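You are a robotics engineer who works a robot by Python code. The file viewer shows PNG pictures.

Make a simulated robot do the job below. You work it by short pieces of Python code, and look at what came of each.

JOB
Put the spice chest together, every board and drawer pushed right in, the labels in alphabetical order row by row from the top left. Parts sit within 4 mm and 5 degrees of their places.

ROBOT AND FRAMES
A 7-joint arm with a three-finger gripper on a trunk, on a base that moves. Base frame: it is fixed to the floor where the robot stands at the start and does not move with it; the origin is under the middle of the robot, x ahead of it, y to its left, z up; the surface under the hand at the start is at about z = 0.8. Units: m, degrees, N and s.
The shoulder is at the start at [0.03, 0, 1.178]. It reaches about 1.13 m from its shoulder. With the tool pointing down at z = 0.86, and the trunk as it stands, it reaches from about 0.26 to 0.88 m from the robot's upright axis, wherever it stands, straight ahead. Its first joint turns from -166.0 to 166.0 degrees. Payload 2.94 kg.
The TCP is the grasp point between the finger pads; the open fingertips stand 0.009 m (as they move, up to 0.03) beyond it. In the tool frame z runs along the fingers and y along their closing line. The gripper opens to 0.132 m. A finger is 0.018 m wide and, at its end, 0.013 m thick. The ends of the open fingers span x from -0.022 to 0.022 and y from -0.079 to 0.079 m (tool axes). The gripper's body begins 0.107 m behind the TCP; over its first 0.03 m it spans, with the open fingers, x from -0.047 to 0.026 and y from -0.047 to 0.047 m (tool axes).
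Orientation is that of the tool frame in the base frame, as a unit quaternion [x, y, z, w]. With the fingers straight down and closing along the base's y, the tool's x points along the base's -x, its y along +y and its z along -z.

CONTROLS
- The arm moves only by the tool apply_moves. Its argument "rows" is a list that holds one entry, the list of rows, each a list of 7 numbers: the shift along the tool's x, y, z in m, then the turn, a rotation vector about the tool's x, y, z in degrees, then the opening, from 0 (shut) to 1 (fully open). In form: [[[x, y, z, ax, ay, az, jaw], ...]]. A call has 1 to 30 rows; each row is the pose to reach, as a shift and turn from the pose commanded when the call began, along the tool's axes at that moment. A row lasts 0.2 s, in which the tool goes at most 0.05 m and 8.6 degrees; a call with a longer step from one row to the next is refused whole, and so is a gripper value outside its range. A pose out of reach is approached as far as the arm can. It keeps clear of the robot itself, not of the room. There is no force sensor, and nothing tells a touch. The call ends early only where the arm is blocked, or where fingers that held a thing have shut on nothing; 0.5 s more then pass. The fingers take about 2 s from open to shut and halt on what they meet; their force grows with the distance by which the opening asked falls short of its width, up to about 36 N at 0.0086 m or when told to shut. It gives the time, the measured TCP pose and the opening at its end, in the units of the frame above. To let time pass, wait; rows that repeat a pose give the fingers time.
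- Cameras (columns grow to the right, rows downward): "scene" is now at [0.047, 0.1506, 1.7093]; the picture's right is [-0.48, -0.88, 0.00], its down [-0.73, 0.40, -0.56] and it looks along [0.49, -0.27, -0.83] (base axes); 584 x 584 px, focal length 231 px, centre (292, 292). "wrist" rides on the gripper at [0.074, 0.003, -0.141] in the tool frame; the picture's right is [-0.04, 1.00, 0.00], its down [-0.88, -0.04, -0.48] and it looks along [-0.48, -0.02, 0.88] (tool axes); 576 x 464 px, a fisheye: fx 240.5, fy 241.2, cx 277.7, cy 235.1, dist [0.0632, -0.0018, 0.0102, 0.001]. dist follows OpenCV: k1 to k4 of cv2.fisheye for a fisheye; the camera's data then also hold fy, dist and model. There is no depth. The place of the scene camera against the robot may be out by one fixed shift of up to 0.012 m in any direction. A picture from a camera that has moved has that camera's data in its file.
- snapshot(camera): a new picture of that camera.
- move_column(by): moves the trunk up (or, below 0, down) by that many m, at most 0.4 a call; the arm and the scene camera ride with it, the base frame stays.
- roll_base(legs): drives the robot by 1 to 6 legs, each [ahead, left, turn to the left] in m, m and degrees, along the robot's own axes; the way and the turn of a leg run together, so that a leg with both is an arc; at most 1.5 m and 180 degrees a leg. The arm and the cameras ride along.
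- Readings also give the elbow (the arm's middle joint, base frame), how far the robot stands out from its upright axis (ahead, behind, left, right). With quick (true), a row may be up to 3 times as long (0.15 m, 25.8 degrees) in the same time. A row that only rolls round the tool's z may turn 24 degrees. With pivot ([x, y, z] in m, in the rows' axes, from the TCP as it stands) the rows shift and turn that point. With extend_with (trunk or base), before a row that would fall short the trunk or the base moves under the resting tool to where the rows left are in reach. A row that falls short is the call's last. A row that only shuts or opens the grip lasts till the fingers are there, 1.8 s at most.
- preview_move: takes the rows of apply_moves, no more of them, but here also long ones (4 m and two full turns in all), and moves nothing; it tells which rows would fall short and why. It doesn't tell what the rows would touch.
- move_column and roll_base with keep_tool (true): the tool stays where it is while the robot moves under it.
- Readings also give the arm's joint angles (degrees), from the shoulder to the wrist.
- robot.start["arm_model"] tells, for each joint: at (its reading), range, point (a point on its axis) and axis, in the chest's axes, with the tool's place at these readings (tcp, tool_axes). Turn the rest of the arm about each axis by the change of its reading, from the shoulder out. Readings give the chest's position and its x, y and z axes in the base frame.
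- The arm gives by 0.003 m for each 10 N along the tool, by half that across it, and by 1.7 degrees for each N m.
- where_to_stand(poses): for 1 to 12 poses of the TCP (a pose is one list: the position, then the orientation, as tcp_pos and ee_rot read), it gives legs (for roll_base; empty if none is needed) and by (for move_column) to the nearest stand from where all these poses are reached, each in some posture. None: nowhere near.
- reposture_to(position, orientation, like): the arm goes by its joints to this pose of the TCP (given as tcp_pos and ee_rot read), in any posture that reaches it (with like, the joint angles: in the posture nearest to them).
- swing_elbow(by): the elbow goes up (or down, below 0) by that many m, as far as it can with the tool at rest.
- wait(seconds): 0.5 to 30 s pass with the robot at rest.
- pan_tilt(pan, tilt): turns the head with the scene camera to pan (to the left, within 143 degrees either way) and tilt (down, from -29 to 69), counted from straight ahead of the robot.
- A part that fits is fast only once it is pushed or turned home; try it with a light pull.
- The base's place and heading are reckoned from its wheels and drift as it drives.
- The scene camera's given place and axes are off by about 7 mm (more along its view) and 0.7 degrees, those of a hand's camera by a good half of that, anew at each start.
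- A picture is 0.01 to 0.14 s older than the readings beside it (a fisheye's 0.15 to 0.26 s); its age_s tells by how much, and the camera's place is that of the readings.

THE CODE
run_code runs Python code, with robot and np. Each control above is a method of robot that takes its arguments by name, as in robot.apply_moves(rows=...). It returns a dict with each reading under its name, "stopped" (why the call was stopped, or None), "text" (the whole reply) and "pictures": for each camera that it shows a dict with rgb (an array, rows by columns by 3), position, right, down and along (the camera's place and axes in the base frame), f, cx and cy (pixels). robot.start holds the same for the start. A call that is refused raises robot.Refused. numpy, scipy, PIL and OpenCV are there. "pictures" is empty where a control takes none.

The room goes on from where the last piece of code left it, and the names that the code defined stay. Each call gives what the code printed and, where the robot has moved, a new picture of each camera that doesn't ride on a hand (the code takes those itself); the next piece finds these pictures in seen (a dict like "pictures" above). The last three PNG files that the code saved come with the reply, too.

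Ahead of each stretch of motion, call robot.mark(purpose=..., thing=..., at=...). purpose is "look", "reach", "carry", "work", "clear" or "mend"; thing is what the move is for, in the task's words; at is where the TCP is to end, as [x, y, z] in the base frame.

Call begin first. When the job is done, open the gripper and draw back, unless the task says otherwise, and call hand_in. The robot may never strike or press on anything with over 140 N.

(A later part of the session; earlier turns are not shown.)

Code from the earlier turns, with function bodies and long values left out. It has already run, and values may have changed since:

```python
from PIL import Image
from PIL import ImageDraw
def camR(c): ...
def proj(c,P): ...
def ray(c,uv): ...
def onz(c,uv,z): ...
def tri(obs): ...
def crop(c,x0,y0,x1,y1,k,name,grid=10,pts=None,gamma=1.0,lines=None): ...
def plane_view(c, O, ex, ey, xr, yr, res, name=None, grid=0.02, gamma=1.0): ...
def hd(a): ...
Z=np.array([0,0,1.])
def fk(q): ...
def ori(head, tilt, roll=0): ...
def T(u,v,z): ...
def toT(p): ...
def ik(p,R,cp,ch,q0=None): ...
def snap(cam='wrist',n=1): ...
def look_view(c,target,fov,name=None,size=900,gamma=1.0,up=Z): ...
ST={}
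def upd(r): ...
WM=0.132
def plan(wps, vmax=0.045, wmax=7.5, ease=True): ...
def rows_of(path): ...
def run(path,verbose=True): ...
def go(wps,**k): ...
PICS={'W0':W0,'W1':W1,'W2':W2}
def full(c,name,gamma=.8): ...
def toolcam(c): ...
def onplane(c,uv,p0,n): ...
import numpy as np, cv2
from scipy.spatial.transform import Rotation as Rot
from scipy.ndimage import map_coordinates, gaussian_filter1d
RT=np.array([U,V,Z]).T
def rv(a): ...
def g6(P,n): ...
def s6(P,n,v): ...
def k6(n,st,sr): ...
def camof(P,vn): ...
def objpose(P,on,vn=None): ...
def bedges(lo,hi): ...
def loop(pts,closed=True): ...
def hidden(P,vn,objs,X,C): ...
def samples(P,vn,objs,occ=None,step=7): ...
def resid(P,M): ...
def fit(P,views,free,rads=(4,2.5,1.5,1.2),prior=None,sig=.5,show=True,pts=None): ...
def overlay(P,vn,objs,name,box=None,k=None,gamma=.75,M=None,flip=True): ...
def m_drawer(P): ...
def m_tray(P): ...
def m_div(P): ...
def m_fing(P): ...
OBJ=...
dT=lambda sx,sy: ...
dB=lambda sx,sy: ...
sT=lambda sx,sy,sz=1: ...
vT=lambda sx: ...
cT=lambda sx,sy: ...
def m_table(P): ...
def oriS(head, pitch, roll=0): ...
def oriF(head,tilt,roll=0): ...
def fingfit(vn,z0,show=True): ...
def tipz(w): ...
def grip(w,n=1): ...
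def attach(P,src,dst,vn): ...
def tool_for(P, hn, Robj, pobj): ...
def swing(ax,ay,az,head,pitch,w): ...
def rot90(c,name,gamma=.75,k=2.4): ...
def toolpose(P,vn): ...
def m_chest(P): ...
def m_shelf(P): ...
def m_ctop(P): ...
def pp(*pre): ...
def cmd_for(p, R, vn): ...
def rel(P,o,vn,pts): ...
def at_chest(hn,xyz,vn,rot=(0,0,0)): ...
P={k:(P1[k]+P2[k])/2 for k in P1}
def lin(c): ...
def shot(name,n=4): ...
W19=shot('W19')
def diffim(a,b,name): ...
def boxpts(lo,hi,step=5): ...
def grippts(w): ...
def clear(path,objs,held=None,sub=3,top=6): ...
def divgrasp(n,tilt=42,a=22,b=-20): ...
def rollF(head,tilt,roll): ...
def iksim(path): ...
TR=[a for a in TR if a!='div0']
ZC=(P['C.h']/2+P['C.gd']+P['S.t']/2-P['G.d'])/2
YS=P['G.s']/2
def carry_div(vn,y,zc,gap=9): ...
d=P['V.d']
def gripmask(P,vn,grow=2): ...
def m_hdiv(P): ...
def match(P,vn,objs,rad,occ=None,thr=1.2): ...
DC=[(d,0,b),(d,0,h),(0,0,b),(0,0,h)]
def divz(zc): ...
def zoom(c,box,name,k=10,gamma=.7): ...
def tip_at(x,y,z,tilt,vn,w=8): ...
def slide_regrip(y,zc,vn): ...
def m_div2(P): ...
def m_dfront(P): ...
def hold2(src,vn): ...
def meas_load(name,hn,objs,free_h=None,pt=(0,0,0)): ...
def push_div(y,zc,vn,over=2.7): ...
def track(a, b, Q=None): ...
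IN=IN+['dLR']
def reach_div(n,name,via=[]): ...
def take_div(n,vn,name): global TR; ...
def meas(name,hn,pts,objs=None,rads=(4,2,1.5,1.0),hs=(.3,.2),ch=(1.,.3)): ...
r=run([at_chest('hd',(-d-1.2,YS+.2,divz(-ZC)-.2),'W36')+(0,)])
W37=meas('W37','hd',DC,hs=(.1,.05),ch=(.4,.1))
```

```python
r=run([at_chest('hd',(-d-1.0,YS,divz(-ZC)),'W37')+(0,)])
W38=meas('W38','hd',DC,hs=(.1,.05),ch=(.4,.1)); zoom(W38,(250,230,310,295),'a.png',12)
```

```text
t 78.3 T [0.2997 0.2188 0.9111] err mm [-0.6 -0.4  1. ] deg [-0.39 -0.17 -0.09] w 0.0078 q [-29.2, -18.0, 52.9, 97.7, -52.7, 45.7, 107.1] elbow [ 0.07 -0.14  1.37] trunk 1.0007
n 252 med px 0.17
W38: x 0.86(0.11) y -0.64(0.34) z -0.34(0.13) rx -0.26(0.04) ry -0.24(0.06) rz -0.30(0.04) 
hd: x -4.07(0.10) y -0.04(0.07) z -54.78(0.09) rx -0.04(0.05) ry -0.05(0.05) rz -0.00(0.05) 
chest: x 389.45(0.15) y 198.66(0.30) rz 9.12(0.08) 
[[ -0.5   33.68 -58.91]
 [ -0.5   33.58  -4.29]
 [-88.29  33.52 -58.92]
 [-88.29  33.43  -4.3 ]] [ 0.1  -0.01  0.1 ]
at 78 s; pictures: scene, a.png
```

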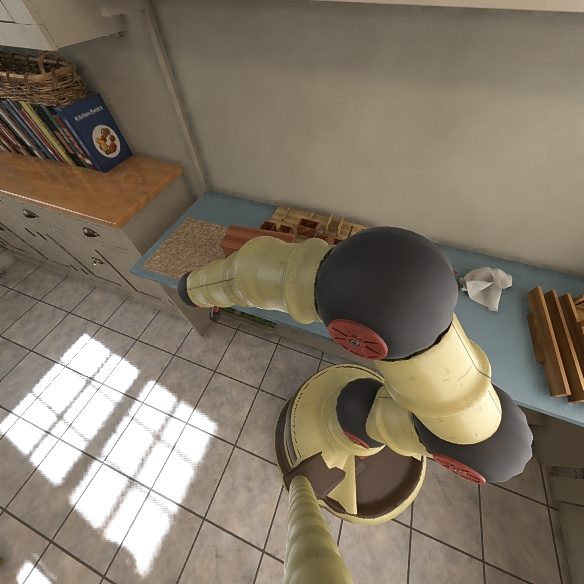

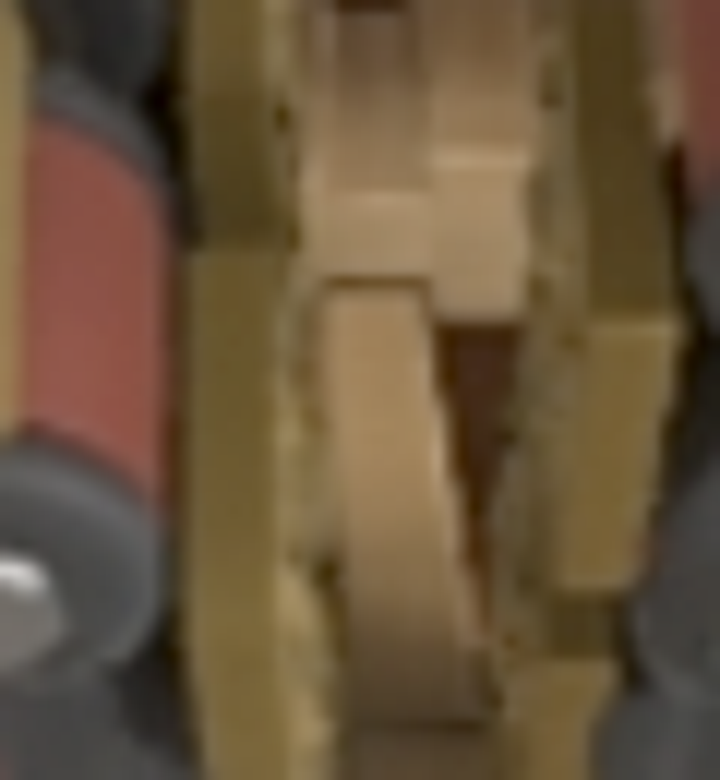

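```python
def enter_div(y,zc,vn,name):
    robot.mark(purpose='work',thing='divider board',at=list(at_chest('hd',(-40,y,divz(zc)),None)[0]))
    run([at_chest('hd',(-d+x,y,divz(zc)-.1),vn)+(0,) for x in (1.5,4,7)])
    x0=P['chest.x']; c=meas(name,'hd',DC,hs=(.02,.02),ch=(1,.2)); e=rel(P,'hd',name,DC)[0][0,0]
    return e>5 and abs(P['chest.x']-x0)<1.5
def slide_regrip(y,zc,vn,on,name):
    go([at_chest('hd',(-39,y,divz(zc)-.4),vn)+(None,)],vmax=.013)
    p,R=tip_at(-39.5+4,y,zc-15.9,44,vn)
    path=[(ST['cp'],ST['cR'],.015/WM)]; sv=dict(ST); ST['jaw']=.015/WM
    path+=plan([(p,R,None)],vmax=.018); ST.update(sv); path+=[(p,R,0)]
    clear(path,IN); run(path); c=shot(name)
    OBJ[on]=dict(m=m_div2,parent='chest',boost=2.5); s6(P,on,(-39.5,y,divz(zc)-.7,0,0,0))
    fit(P,{name:IN+TR+[on]},{**k6(name,1,.25),'chest.x':1,'chest.y':1,'chest.rz':.2},rads=(4,2,1.2)); hold2(on,name); return c
if enter_div(YS,-ZC,'W38','W39'):
    W40=slide_regrip(YS,-ZC,'W39','dLL','W40'); overlay(P,'W40',IN+TR+['hd2'],'b.png',box=(70,130,460,360))
```

```text
t 79.1 T [0.3072 0.2188 0.9107] err mm [-0.5 -1.6  0.8] deg [-0.28 -0.04 -0.1 ] w 0.0078 q [-28.1, -17.6, 52.8, 97.3, -52.8, 45.1, 106.2] elbow [ 0.08 -0.14  1.38] trunk 1.0007
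n 250 med px 0.19
W39: x -0.25(0.11) y -0.16(0.44) z 0.18(0.12) rx -0.21(0.04) ry -0.18(0.06) rz -0.23(0.04) 
hd: x -4.07(0.02) y -0.04(0.02) z -54.78(0.02) rx -0.04(0.02) ry -0.05(0.02) rz -0.00(0.02) 
chest: x 389.50(0.16) y 199.04(0.41) rz 9.01(0.11) 
[[  5.74  33.5  -58.81]
 [  5.82  33.39  -4.2 ]
 [-82.05  33.18 -58.69]
 [-81.97  33.07  -4.08]] [0.11 0.08 0.21]
t 80.4 T [0.3497 0.2268 0.9098] err mm [-0.4 -0.6  0.7] deg [-0.43 -0.01 -0.22] w 0.0078 q [-23.1, -14.5, 52.1, 94.4, -53.2, 42.8, 102.4] elbow [ 0.09 -0.12  1.37] trunk 1.0007
clear: far-ishelf 6.0@0, thumb-ishelf 19.0@0, far-chest 29.4@2, thumb-chest 30.0@2, near-ishelf 32.0@0, near-chest 32.5@1
t 83.2 T [0.3318 0.2214 0.8874] err mm [ 0.3 -3.1  0.9] deg [-0.06 -0.23 -0.11] w 0.0078 q [-28.0, -17.1, 59.1, 94.4, -64.7, 45.5, 117.2] elbow [ 0.08 -0.12  1.35] trunk 1.0007
n 262 med px 0.17
W40: x -0.33(0.10) y 0.93(0.45) z 0.49(0.09) rx -0.17(0.04) ry -0.25(0.05) rz -0.20(0.04) 
chest: x 387.61(0.14) y 199.59(0.42) rz 8.98(0.09) 
n 2 med px 0.11
hd2: x 14.03(0.73) z -33.02(0.23) 
[[-37.439   33.4005 -59.628 ]
 [-37.439   33.4005  -5.0132]]
at 83 s; pictures: scene, b.png
```

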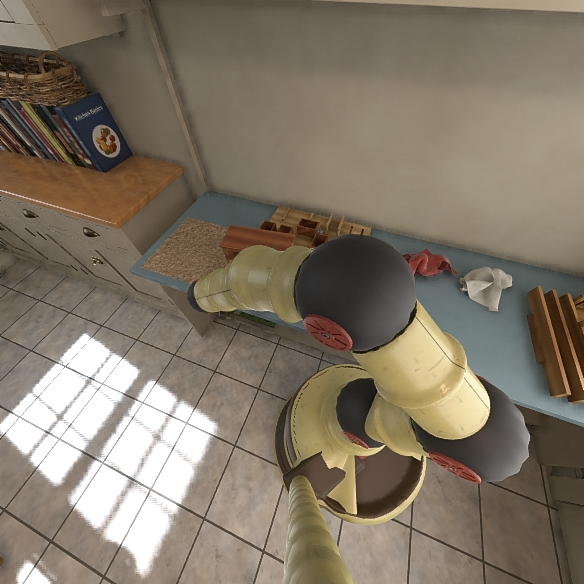

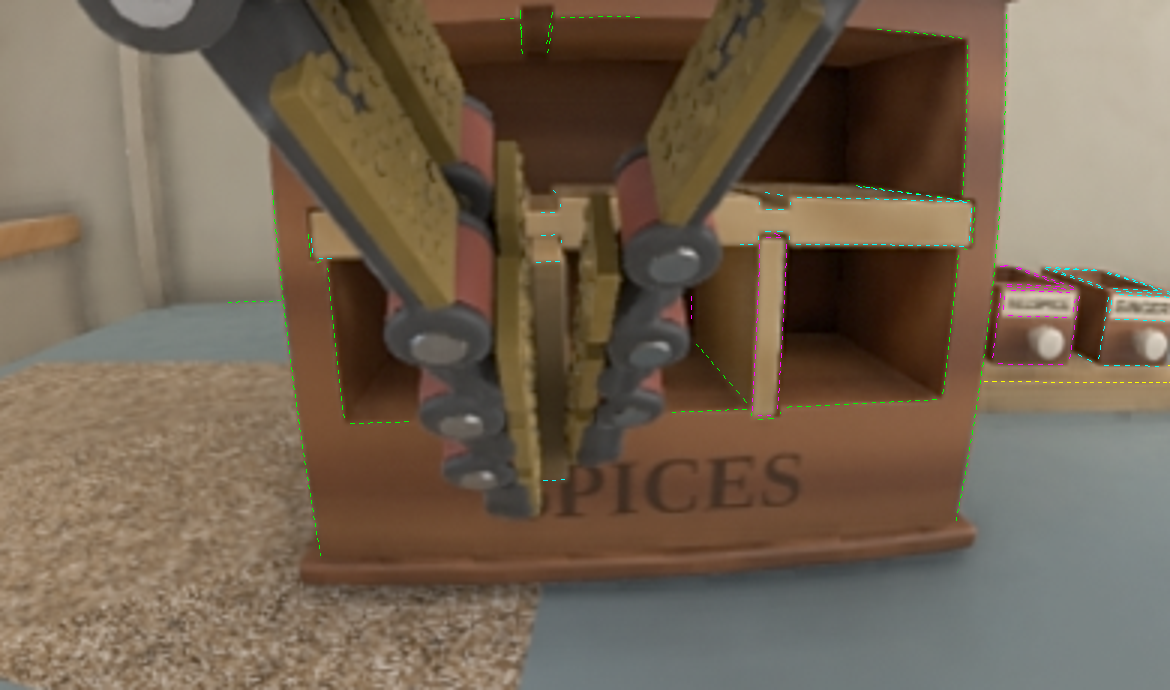

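```python
TR=[a for a in TR if a!='table']
nC=RT@objpose(P,'chest')[0][:,0]
ph=push_div(YS,-ZC,'W40',over=2.3); W41=meas_load('W41','hd2',IN+TR)
def give(vn): Q=PICS[vn].get('Q',P); return ((toolpose(Q,vn)[1]-toT(PICS[vn]['cp'])*1000)@objpose(Q,'chest')[0])[0]
xs=rel(W41['Q'],'hd2','W41',[(0,0,0)])[0][0,0]; print('stop at',xs,'overtravel',3.8-xs)
pn=ph+nC*(xs-1.5)/1000
r=run([(pn+nC*e/1000,ST['cR'],0) for e in (0,-1.5)]); W42=meas_load('W42','hd2',IN+TR); track('W41','W42');
```

```text
clear: far-ishelf 3.3@4, thumb-chest 4.3@4, near-chest 4.3@4, far-chest 12.9@3, thumb-ishelf 16.3@4, near-ishelf 29.3@4
t 84.6 T [0.3717 0.2306 0.8883] err mm [-0.5 -0.2  1.9] deg [-0.03 -0.33 -0.11] w 0.0078 q [-23.2, -14.6, 58.7, 91.8, -66.1, 42.8, 114.4] elbow [ 0.09 -0.11  1.35] trunk 1.0007
n 249 med px 0.22
W41: x -1.87(0.91) y 0.38(0.59) z 0.54(0.06) rx -0.16(0.03) ry -0.04(0.05) rz -0.19(0.12) 
chest: x 388.71(0.87) y 199.41(0.56) rz 8.97(0.13) 
W41 part [[  0.22  33.59 -61.24]] arm give [-2.44  0.09  1.  ]
stop at 0.21653140355749756 overtravel 3.5834685964425024
t 85.4 T [0.368  0.2303 0.8876] err mm [0.8 0.2 1.2] deg [-0.16 -0.1  -0.25] w 0.0078 q [-23.7, -15.0, 58.8, 92.1, -65.9, 43.1, 114.7] elbow [ 0.09 -0.11  1.35] trunk 1.0007
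n 247 med px 0.26
W42: x -0.61(0.91) y 0.68(0.60) z -0.00(0.06) rx -0.21(0.03) ry -0.17(0.05) rz -0.05(0.12) 
chest: x 388.16(0.87) y 199.40(0.57) rz 9.03(0.13) 
W42 part [[ -1.8   33.58 -61.23]] arm give [0.04 0.17 1.  ]
W41 W42 hand vs room [-1.99  0.05  0.05 -0.01  0.01  0.01] hand vs chest [-2.05  0.05  0.08 -0.02  0.   -0.13] chest moved [ 0.06  0.01 -0.02  0.01  0.01  0.14] (np.int64(553), np.int64(38), np.int64(54), np.int64(67))
at 85 s; pictures: scene
```

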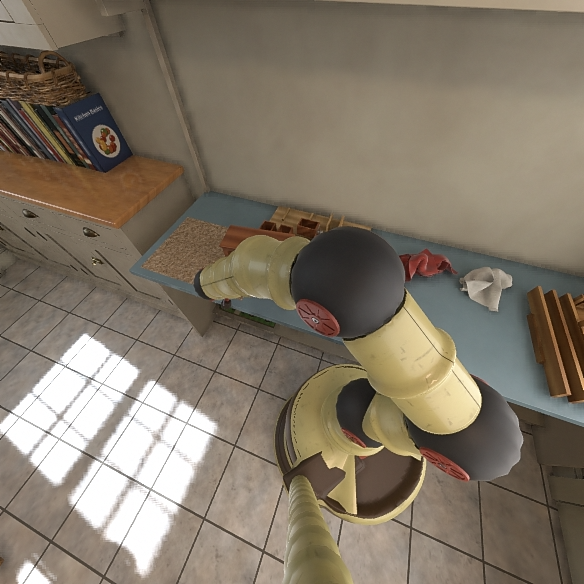

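```python
ims=[]
for vn in ('W27','W41'):
    Q=dict(PICS[vn]['Q']); ob=['chest','ishelf']+(['dLR'] if vn=='W41' else [])
    fit(Q,{vn:ob},{**k6(vn,2,.4),'ishelf.x':2,'ishelf.y':1,'ishelf.z':1,'ishelf.rx':.5,**({'dLR.x':2,'dLR.y':.5,'dLR.z':1,'dLR.rx':1} if vn=='W41' else {})},rads=(2,1.2,1))
    Rc,pc=objpose(Q,'chest'); ims.append(np.array(plane_view(camof(Q,vn),pc,-Rc[:,1],-Z,(-115,115),(-20,66),0.16,None,0,.7)))
Image.fromarray(np.vstack(ims)).save('a.png')
Q=dict(W19['Q']) if 'Q' in W19 else P
zoom(W19,(235,85,320,130),'b.png',14)
```

```text
n 186 med px 0.19
W27: x -0.59(0.13) y 0.04(0.11) z 0.20(0.09) rx -0.16(0.04) ry -0.10(0.07) rz -0.14(0.10) 
ishelf: x 2.05(0.24) y -0.20(0.13) z -0.09(0.09) rx -0.06(0.06) 
n 190 med px 0.18
W41: x -1.80(0.13) y 0.42(0.15) z 0.31(0.11) rx -0.14(0.04) ry -0.08(0.08) rz -0.23(0.11) 
ishelf: x 1.62(0.27) y -0.36(0.13) z -0.27(0.10) rx 0.01(0.07) 
dLR: x 1.99(0.69) y -33.38(0.31) z -61.61(0.25) rx 0.34(0.32)
at 85 s; pictures: a.png, b.png
```

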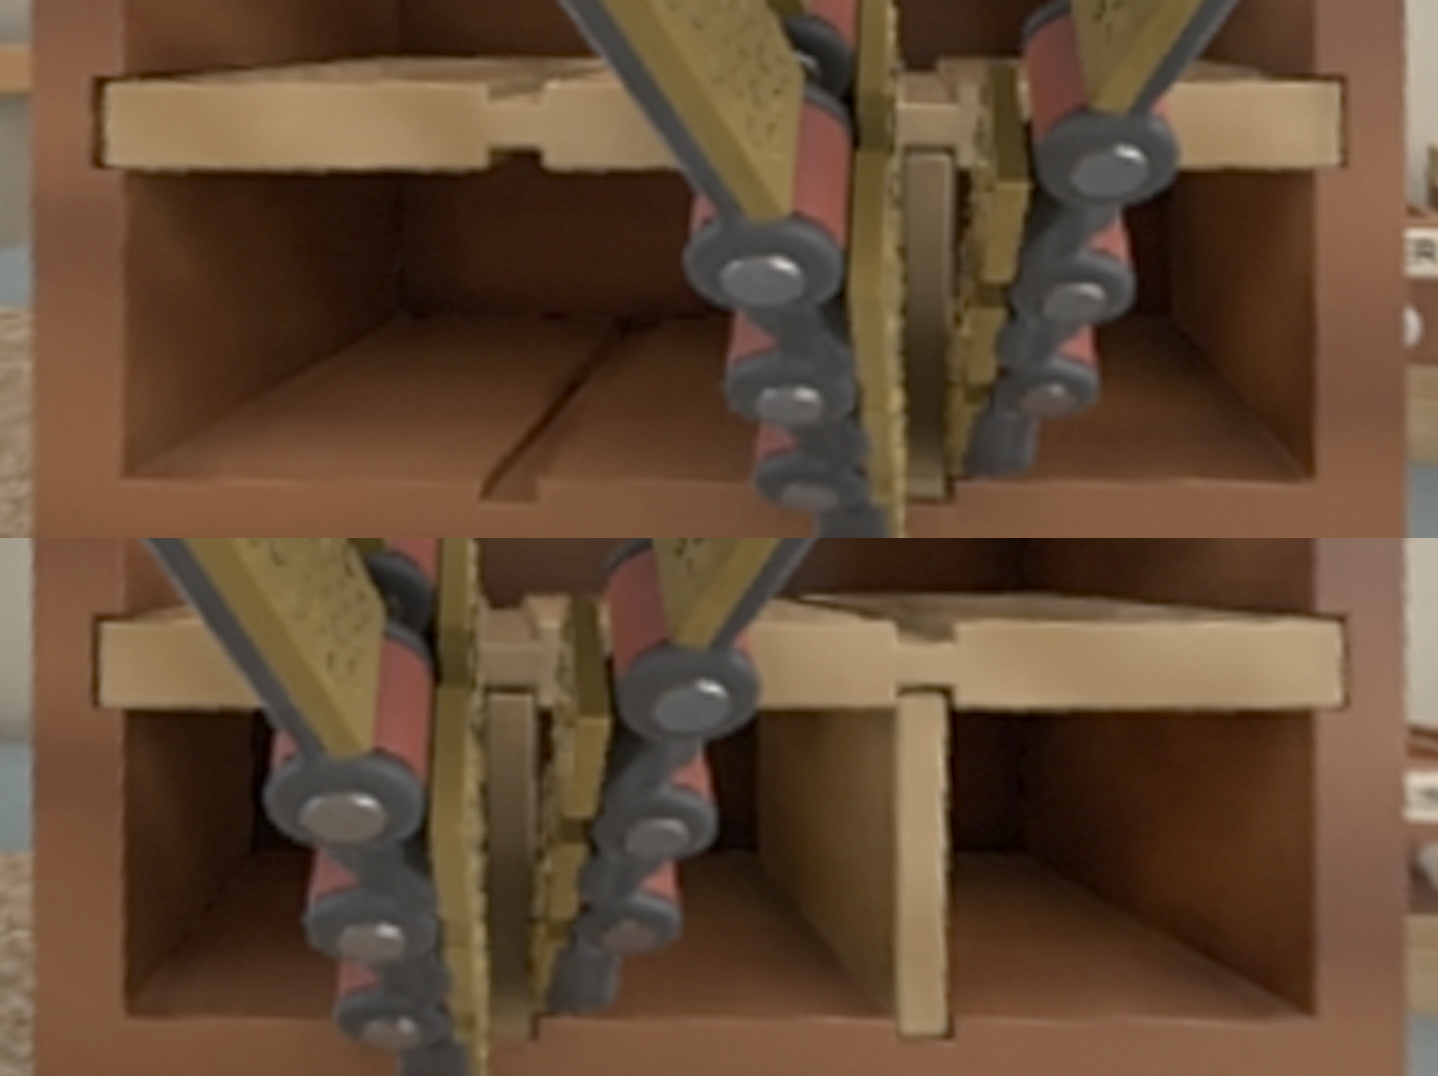

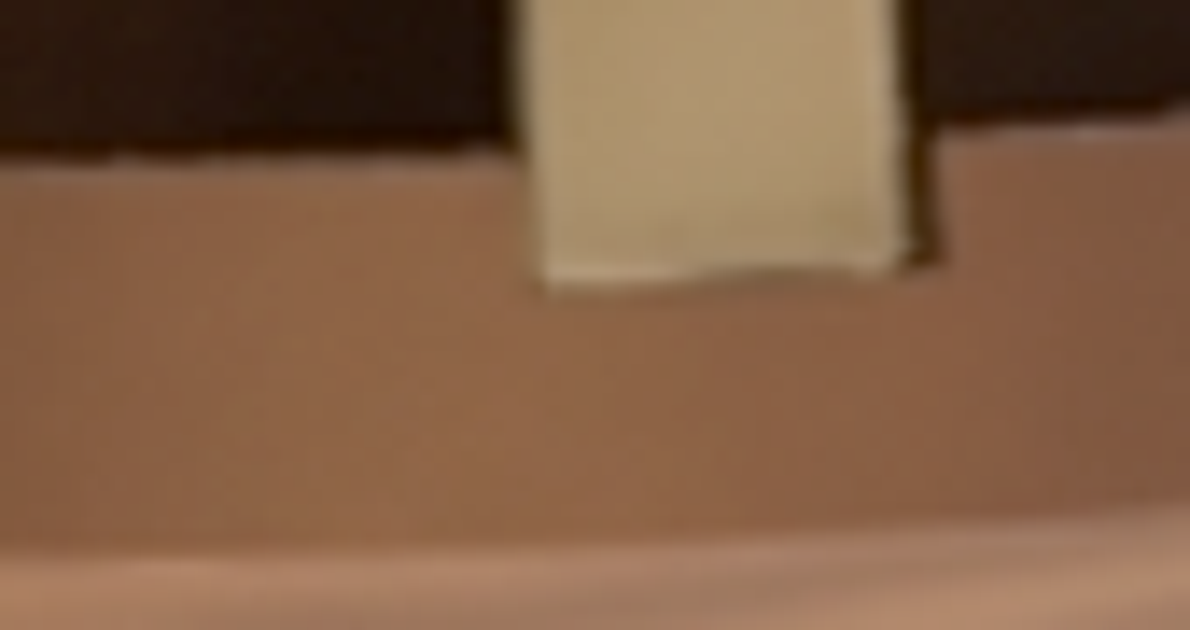

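```python
R=ST['cR']
r=run([(pn+nC*e/1000,R,0) for e in (-12,-26,-32,-22,-9,0,4.0,4.0)]); W43=meas_load('W43','hd2',IN+TR); track('W42','W43')
r=run([(pn+nC*e/1000,R,0) for e in (1.5,-0.1)]); W44=meas_load('W44','hd2',IN+TR); track('W43','W44'); track('W42','W44');
```

```text
t 87.1 T [0.3713 0.2307 0.8876] err mm [-1.4 -0.3  1.2] deg [-0.15 -0.14 -0.27] w 0.0078 q [-23.2, -14.7, 58.9, 91.6, -66.0, 42.9, 114.3] elbow [ 0.09 -0.1   1.35] trunk 1.0007
n 253 med px 0.25
W43: x -1.21(0.91) y 0.17(0.59) z 1.01(0.06) rx -0.18(0.03) ry -0.04(0.05) rz -0.13(0.12) 
chest: x 388.56(0.86) y 199.47(0.56) rz 9.04(0.13) 
W43 part [[  0.88  33.47 -61.13]] arm give [-2.33  0.06  1.12]
W42 W43 hand vs room [ 2.59 -0.29  0.04  0.03  0.04 -0.03] hand vs chest [ 3.15  0.02 -0.12 -0.07  0.57 -0.34] chest moved [-0.57 -0.31  0.15  0.1  -0.53  0.32] (np.int64(499), np.int64(45), np.int64(51), np.int64(67))
t 87.9 T [0.3695 0.2288 0.8883] err mm [ 0.9 -1.5  1.9] deg [-0.14 -0.36 -0.15] w 0.0078 q [-23.5, -15.1, 59.0, 91.9, -66.0, 43.0, 114.5] elbow [ 0.09 -0.11  1.35] trunk 1.0007
n 249 med px 0.25
W44: x -0.14(0.91) y 0.96(0.59) z -0.28(0.06) rx -0.16(0.03) ry -0.00(0.05) rz -0.06(0.12) 
chest: x 387.68(0.87) y 199.39(0.56) rz 9.09(0.13) 
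W44 part [[  0.27  33.56 -61.  ]] arm give [0.21 0.15 1.23]
W43 W44 hand vs room [-0.52  0.21  0.13  0.02 -0.06  0.04] hand vs chest [-0.5   0.17  0.08 -0.02 -0.13 -0.05] chest moved [-0.02  0.04  0.05  0.04  0.07  0.09] (np.int64(556), np.int64(40), np.int64(45), np.int64(68))
W42 W44 hand vs room [ 2.08 -0.09  0.18  0.06  0.02  0.03] hand vs chest [ 2.3  -0.01  0.09 -0.    0.16 -0.07] chest moved [-0.22 -0.08  0.09  0.06 -0.14  0.1 ] (np.int64(540), np.int64(45), np.int64(51), np.int64(70))
at 88 s; pictures: scene
```

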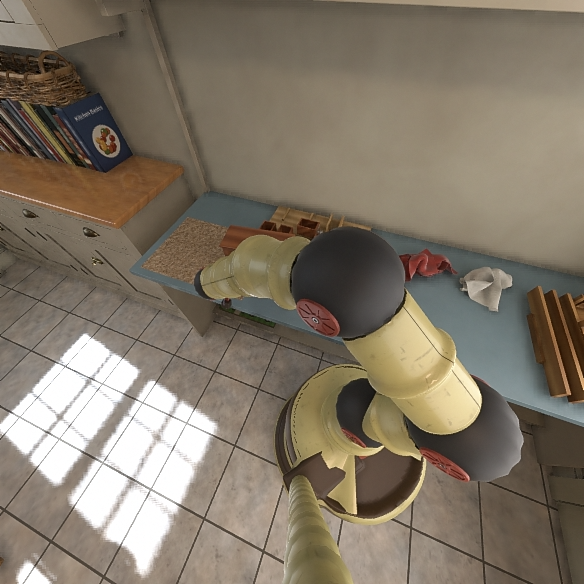

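```python
for vn in ('W40','W41','W42','W43','W44'):
    Q=dict(P); M=match(Q,vn,['hd2'],2); print(vn,M[0]['uv'].round(2).ravel())
A=np.hstack([PICS[v]['rgb'][180:305,262:298][::-1,::-1] for v in ('W40','W41','W42','W43','W44')]); Image.fromarray((255*(A/255.)**.7).astype(np.uint8)).resize((1440,1000),Image.BICUBIC).save('c.png')
track('W41','W43'); track('W41','W44'); track('W27','W31'); track('W29','W31'); track('W28','W30'); track('W30','W32');
```

```text
W40 [274.76 199.49 276.8  272.2 ]
W41 [274.72 198.47 276.81 272.57]
W42 [274.75 199.25 276.81 272.66]
W43 [274.73 198.76 276.8  272.48]
W44 [274.72 198.65 276.81 272.56]
W41 W43 hand vs room [ 0.6  -0.24  0.06  0.02  0.08 -0.01] hand vs chest [ 0.84 -0.14 -0.04 -0.06  0.39 -0.07] chest moved [-0.24 -0.09  0.1   0.09 -0.3   0.05] (np.int64(555), np.int64(38), np.int64(54), np.int64(67))
W41 W44 hand vs room [ 0.1  -0.02  0.24  0.05  0.04  0.03] hand vs chest [ 0.17  0.    0.21  0.    0.24 -0.02] chest moved [-0.07 -0.02  0.03  0.05 -0.19  0.05] (np.int64(555), np.int64(38), np.int64(54), np.int64(67))
W27 W31 hand vs room [ 3.1  -0.05  0.26 -0.05  0.17  0.04] hand vs chest [ 0.48  0.34  0.16 -0.01  0.25 -0.18] chest moved [ 2.63 -0.38  0.1  -0.04 -0.08  0.22] (np.int64(339), np.int64(68), np.int64(40), np.int64(67))
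W29 W31 hand vs room [ 1.27 -0.03  0.01  0.04 -0.07  0.03] hand vs chest [ 0.49 -0.08 -0.05  0.1   0.19  0.14] chest moved [ 0.78  0.04  0.06 -0.06 -0.26 -0.11] (np.int64(336), np.int64(73), np.int64(39), np.int64(59))
W28 W30 hand vs room [ 4.21 -0.08  0.1   0.    0.07  0.05] hand vs chest [ 1.77  0.04  0.07 -0.04 -0.11 -0.21] chest moved [ 2.44 -0.13  0.02  0.04  0.18  0.27] (np.int64(332), np.int64(73), np.int64(46), np.int64(64))
W30 W32 hand vs room [-0.25 -0.06 -0.14 -0.01 -0.11  0.02] hand vs chest [ 0.18 -0.15 -0.08  0.02  0.58  0.12] chest moved [-0.43  0.09 -0.05 -0.03 -0.7  -0.1 ] (np.int64(347), np.int64(73), np.int64(45), np.int64(60))
at 88 s; pictures: c.png
```

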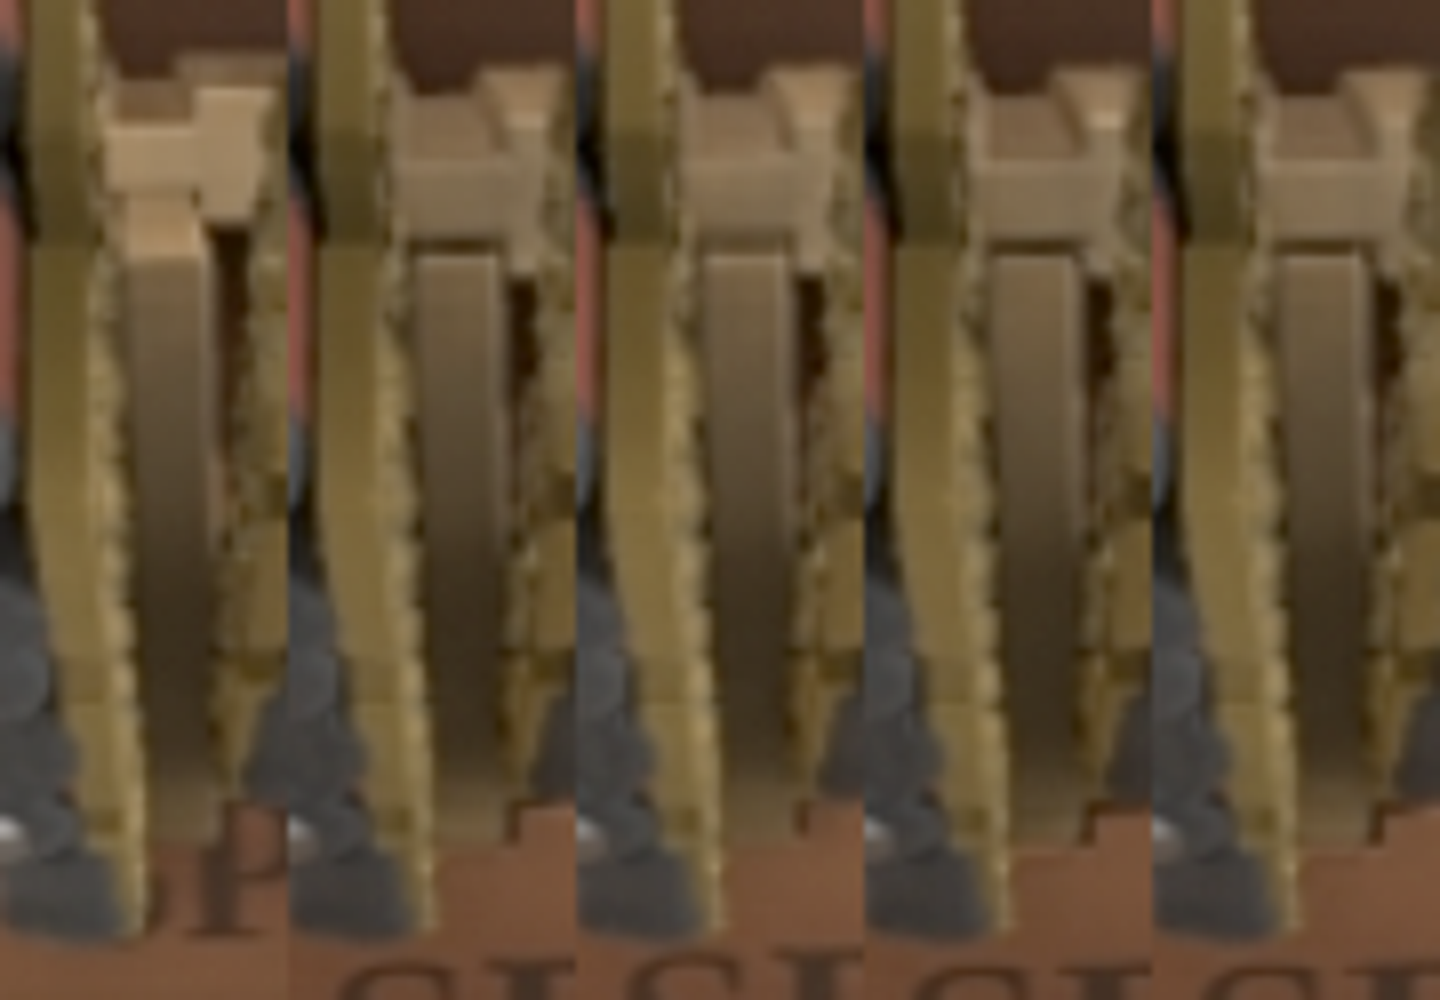

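```python
r=run([(pn+nC*-.001,R,0)]); W45=meas_load('W45','hd2',IN+TR); track('W44','W45'); track('W42','W45');
```

```text
t 88.3 T [0.3684 0.2305 0.8887] err mm [0.7 0.3 2.3] deg [-0.14 -0.36 -0.15] w 0.0078 q [-23.6, -15.1, 59.0, 91.9, -66.0, 43.1, 114.7] elbow [ 0.09 -0.11  1.35] trunk 1.0007
n 252 med px 0.27
W45: x -0.28(0.91) y 0.07(0.60) z -0.12(0.06) rx -0.17(0.03) ry 0.07(0.05) rz -0.08(0.12) 
chest: x 387.91(0.87) y 199.51(0.56) rz 9.06(0.13) 
W45 part [[ -0.53  33.45 -60.93]] arm give [0.59 0.11 1.31]
W44 W45 hand vs room [-0.78 -0.1   0.1   0.01  0.03  0.  ] hand vs chest [-0.9  -0.19  0.12  0.08  0.03  0.13] chest moved [ 0.12  0.09 -0.01 -0.07  0.   -0.13] (np.int64(550), np.int64(42), np.int64(55), np.int64(71))
W42 W45 hand vs room [ 1.31 -0.21  0.27  0.08  0.07  0.04] hand vs chest [ 1.7  -0.1   0.06 -0.03  0.19 -0.15] chest moved [-0.4  -0.11  0.21  0.11 -0.12  0.19] (np.int64(544), np.int64(45), np.int64(51), np.int64(70))
at 88 s; pictures: scene
```

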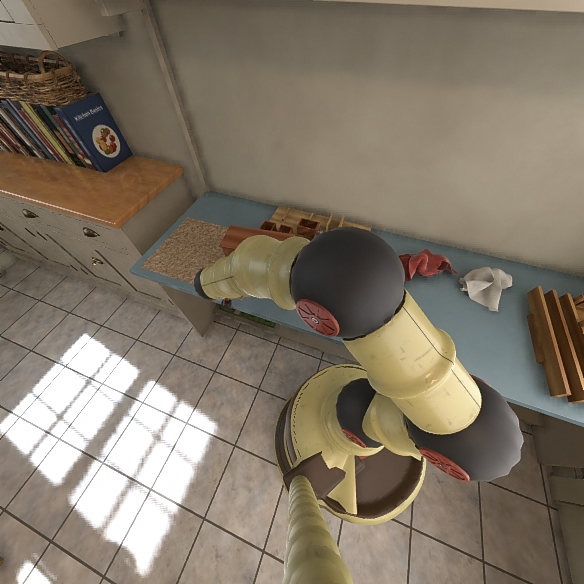

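```python
def m_back(P):
    w,h,d=P['C.w']/2,P['C.h']/2,P['C.bk']; return loop([(d,-w,-h),(d,w,-h),(d,w,h),(d,-w,h)]),[]
OBJ['back']=dict(m=m_back,parent='chest',boost=4)
for vn in ('W11','W12','W14','W17'):
    Q=dict(P); Q.update({'chest.x':388.06,'chest.y':198.19,'chest.rz':7.89,'C.bk':90,'C.d':97})
    fit(Q,{vn:['chest']},k6(vn,1,.25),rads=(2,1.2),show=False); cam=camof(Q,vn); Rc,pc=objpose(Q,'chest')
    im=np.array(plane_view(cam,pc-Rc[:,2]*Q['C.h']/2,-Rc[:,1],-Rc[:,0],(-95,95),(-115,10),0.25,None,0,.5))
    pr=im[:,60:700].astype(float).mean((1,2)); g=gaussian_filter1d(pr,5,order=1); x=115-np.arange(len(pr))*.25
    k=(x>78)&(x<104); print(vn,'back junction at',x[k][abs(g[k]).argmax()],'darkest',x[k][pr[k].argmin()])
    if vn=='W12':
        I=Image.fromarray(im); dd=ImageDraw.Draw(I)
        for xx in (0,85,90,95): dd.line([0,(115-xx)*4,40,(115-xx)*4],fill=(0,255,0)); dd.text((44,(115-xx)*4-5),str(xx))
        I.resize((1520,1000),Image.BICUBIC).save('a.png')
```

```text
W11 back junction at 89.25 darkest 83.5
W12 back junction at 88.75 darkest 82.0
W14 back junction at 91.25 darkest 100.0
W17 back junction at 84.0 darkest 79.5
at 88 s; pictures: a.png
```

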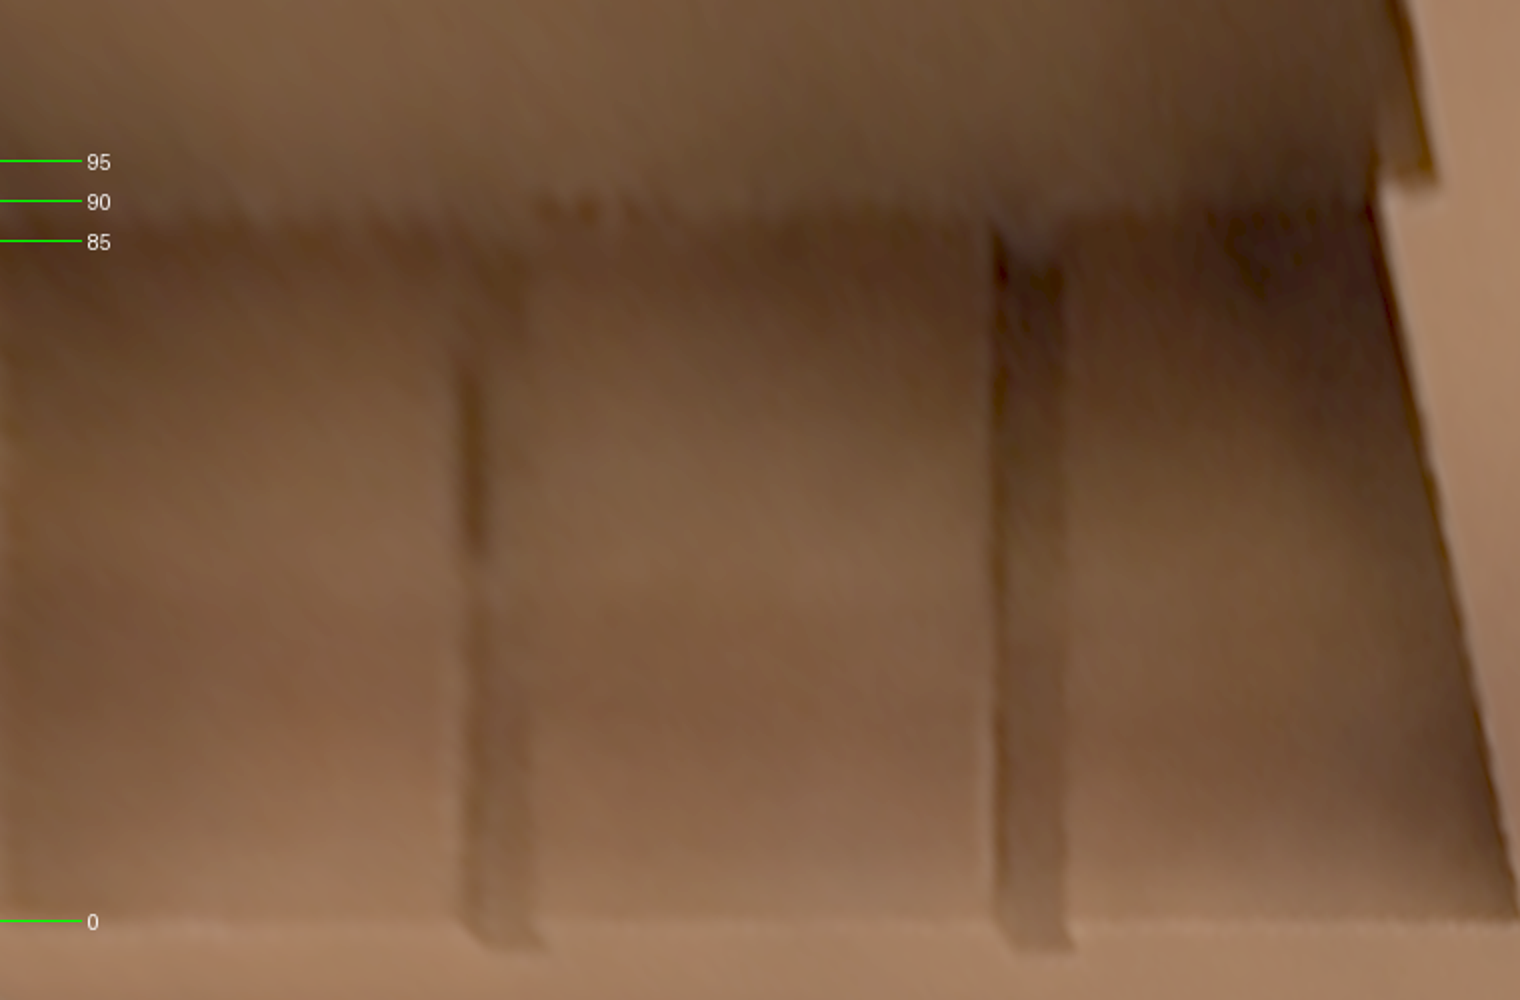

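```python
r=run([(pn+nC*.003,R,0),(pn+nC*.0025,R,0),(pn+nC*.0025,R,.018/WM)])
s6(P,'dLL',(1.3,YS,-61.4,0,0,0)); s6(P,'dLR',(1.3,-YS,-61.4,0,0,0)); s6(P,'ishelf',(1.3,-.2,-.2,0,0,0)); IN=IN+['dLL']
P['chest.x']=388.8
pr_=ST['cp']-nC*.04+Z*.005
W46=reach_div('div2','W46',via=[(pr_,None,None),(T(.345,.05,.925),oriF(7,40),None)]); overlay(P,'W46',TR,'b.png',box=(40,60,520,300))
```

```text
t 89.4 T [0.3704 0.23   0.8868] err mm [-0.8 -0.7  0.4] deg [-0.06 -0.23 -0.11] w 0.0175 q [-23.3, -14.8, 59.0, 91.7, -65.9, 43.0, 114.4] elbow [ 0.09 -0.11  1.35] trunk 1.0007
clear: thumb-chest 5.7@0, near-chest 6.2@0, far-ishelf 7.9@0, thumb-div2 9.9@15, near-div2 10.5@15, far-chest 10.9@0
t 93.8 T [ 0.7191 -0.0159  0.8956] err mm [-2.3 -1.9  2.6] deg [-0.02  0.21  0.34] w 0.0175 q [26.7, 3.9, 41.2, 86.9, -48.2, 17.7, 64.7] elbow [ 0.24 -0.15  1.36] trunk 1.0045
n 570 med px 0.20
W46: x -1.32(0.04) y -1.75(0.04) z 0.58(0.05) rx -0.08(0.02) ry 0.06(0.03) rz 0.04(0.02) 
divider top corners in tool [[  2.8755   1.8589  39.7867]
 [-66.7273   1.4752  93.6318]]
at 94 s; pictures: scene, b.png
```

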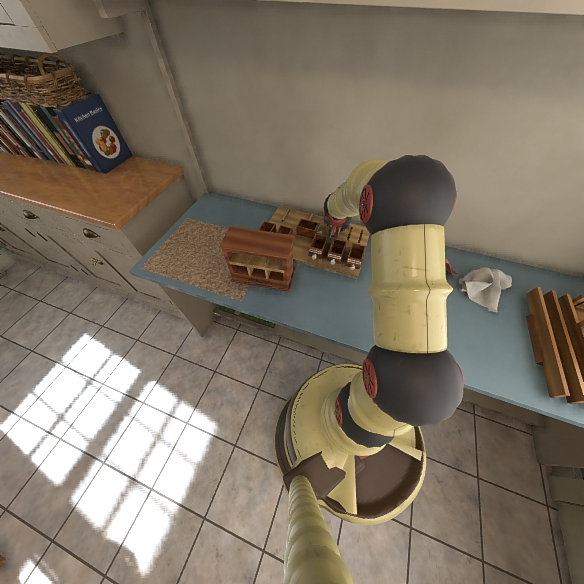

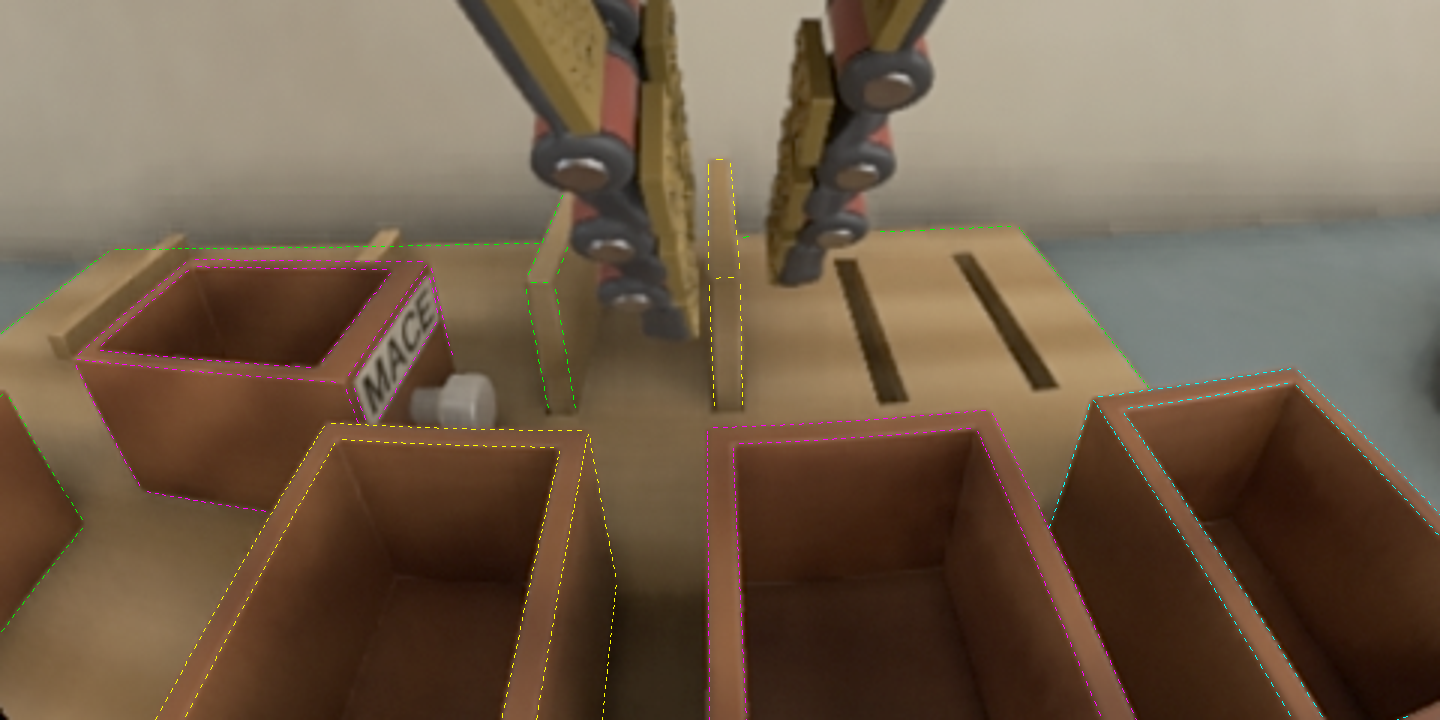

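```python
r=take_div('div2','W46','W47')
if .006<r['width']<.0095:
    path=carry_div('W39',-YS,ZC,gap=4); clear(path[2:],IN+TR,'hd')
    r=run(path); W48=meas('W48','hd',DC,ch=(.7,.2)); overlay(P,'W48',IN+TR+['hd'],'a.png',box=(90,110,440,340)); zoom(W48,(250,230,310,295),'b.png',12)
    print('want',-YS,ZC-27.3,ZC+27.3)
```

```text
clear: thumb-div2 1.3@3, near-div2 5.6@1, far-div2 5.7@1, near-tray 7.5@3, thumb-tray 15.5@3, near-div3 17.2@3
t 96.0 T [ 0.7492 -0.0134  0.8599] err mm [-0.3 -1.7  0.4] deg [-0.3   0.11 -0.19] w 0.0078 q [27.4, 8.6, 44.7, 80.0, -52.6, 17.0, 68.9] elbow [ 0.28 -0.14  1.33] trunk 1.0045
n 569 med px 0.29
W47: x -0.87(0.06) y -1.43(0.04) z -0.02(0.05) rx -0.20(0.01) ry -0.04(0.03) rz -0.10(0.02) 
grip misalignment [-0.25 -0.   -0.3 ] [ -7.86  -0.24 -54.13   0.     0.     0.  ]
clear: held-chest 3.6@17, held-tray 4.3@0, held-ishelf 5.0@17, held-dLR 11.1@17, near-div3 21.3@0, held-table 22.0@0
t 101.0 T [0.3113 0.1555 0.9757] err mm [-0.1  1.1  2.5] deg [-0.19 -0.01  0.11] w 0.0078 q [-25.7, -27.8, 47.6, 106.7, -49.3, 47.8, 98.6] elbow [ 0.06 -0.22  1.4 ] trunk 1.0044
n 237 med px 0.28
W48: x -0.27(0.52) y 1.48(0.57) z 0.04(0.18) rx -0.33(0.06) ry -0.12(0.07) rz 0.04(0.09) 
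hd: x -7.81(0.26) y -0.18(0.09) z -54.10(0.16) rx 0.01(0.18) ry -0.03(0.13) rz 0.07(0.17) 
chest: x 389.41(0.51) y 198.31(0.44) rz 8.96(0.12) 
[[ -3.82 -29.14   5.35]
 [ -3.77 -29.08  59.97]
 [-91.61 -29.77   5.43]
 [-91.56 -29.71  60.05]] [-0.06  0.05  0.41]
want -33.40048765355012 4.462392298132844 59.06239229813285
at 101 s; pictures: scene, a.png, b.png
```

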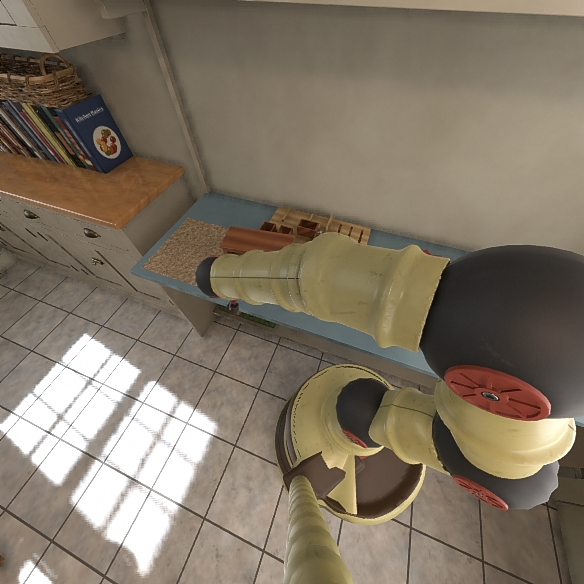

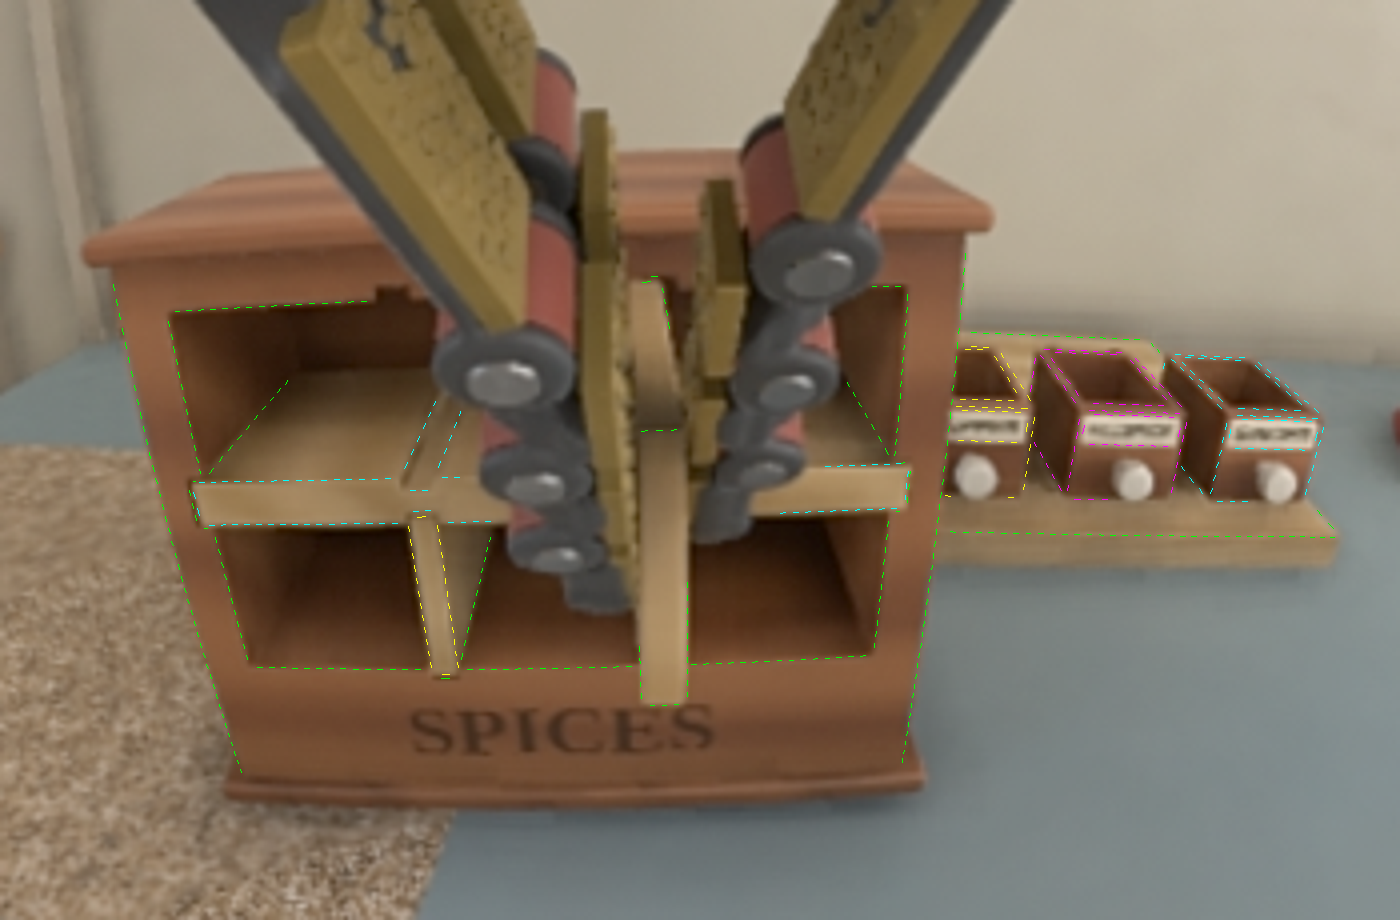

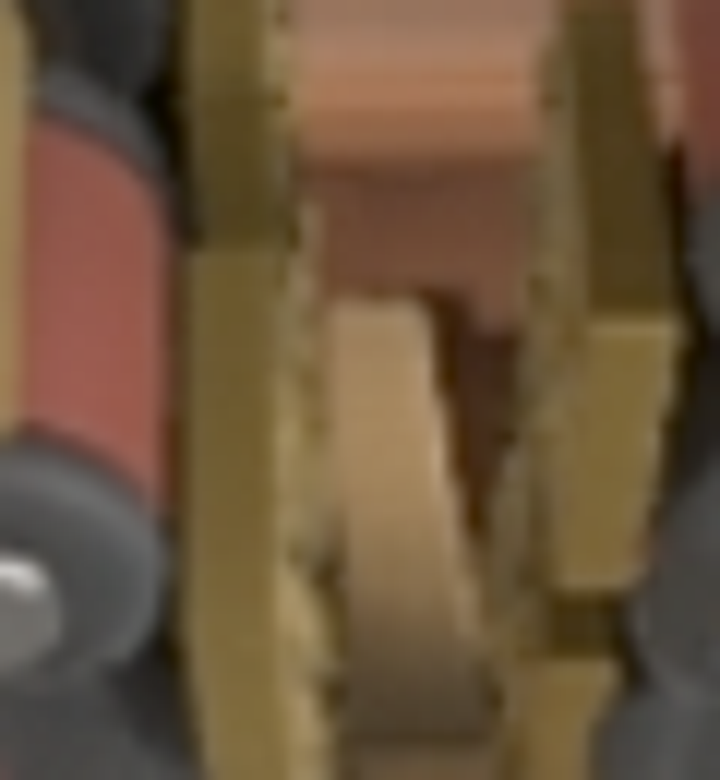

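```python
def trim(hn,vn,lead,target,thr=.35):
    # bring the held part's leading point to target (chest frame); turn only where the error is large
    Rc,pc=objpose(P,'chest'); R,p=objpose(P,hn,vn); e=np.degrees(Rot.from_matrix(Rc.T@R).as_rotvec())
    Rn=Rc@rv(np.where(abs(e)>thr,0,e)); pn_=pc+Rc@np.array(target,float)-Rn@np.array(lead,float)
    return cmd_for(*tool_for(P,hn,Rn,pn_),vn)
DL=(d,0,(P['V.h']+P['V.b'])/2)
r=run([trim('hd','W48',DL,(-1.2,-YS,ZC-.1))+(0,)])
W49=meas('W49','hd',DC,hs=(.1,.05),ch=(.4,.1)); zoom(W49,(250,230,310,295),'a.png',12)
```

```text
t 102.3 T [0.3139 0.1507 0.9734] err mm [-0.7 -0.4  1.2] deg [-0.35 -0.09 -0.03] w 0.0078 q [-25.4, -28.0, 47.7, 106.9, -49.4, 47.8, 98.8] elbow [ 0.06 -0.22  1.4 ] trunk 1.0044
n 249 med px 0.27
W49: x 0.87(0.37) y 0.77(0.42) z 0.17(0.18) rx -0.35(0.05) ry -0.14(0.07) rz 0.02(0.07) 
hd: x -7.81(0.09) y -0.18(0.07) z -54.10(0.08) rx 0.01(0.05) ry -0.03(0.05) rz 0.08(0.05) 
chest: x 389.46(0.35) y 198.08(0.32) rz 8.96(0.08) 
[[ -0.71 -34.42   4.17]
 [ -0.7  -34.33  58.79]
 [-88.5  -34.33   4.19]
 [-88.49 -34.24  58.81]] [-0.1   0.01 -0.06]
at 102 s; pictures: scene, a.png
```

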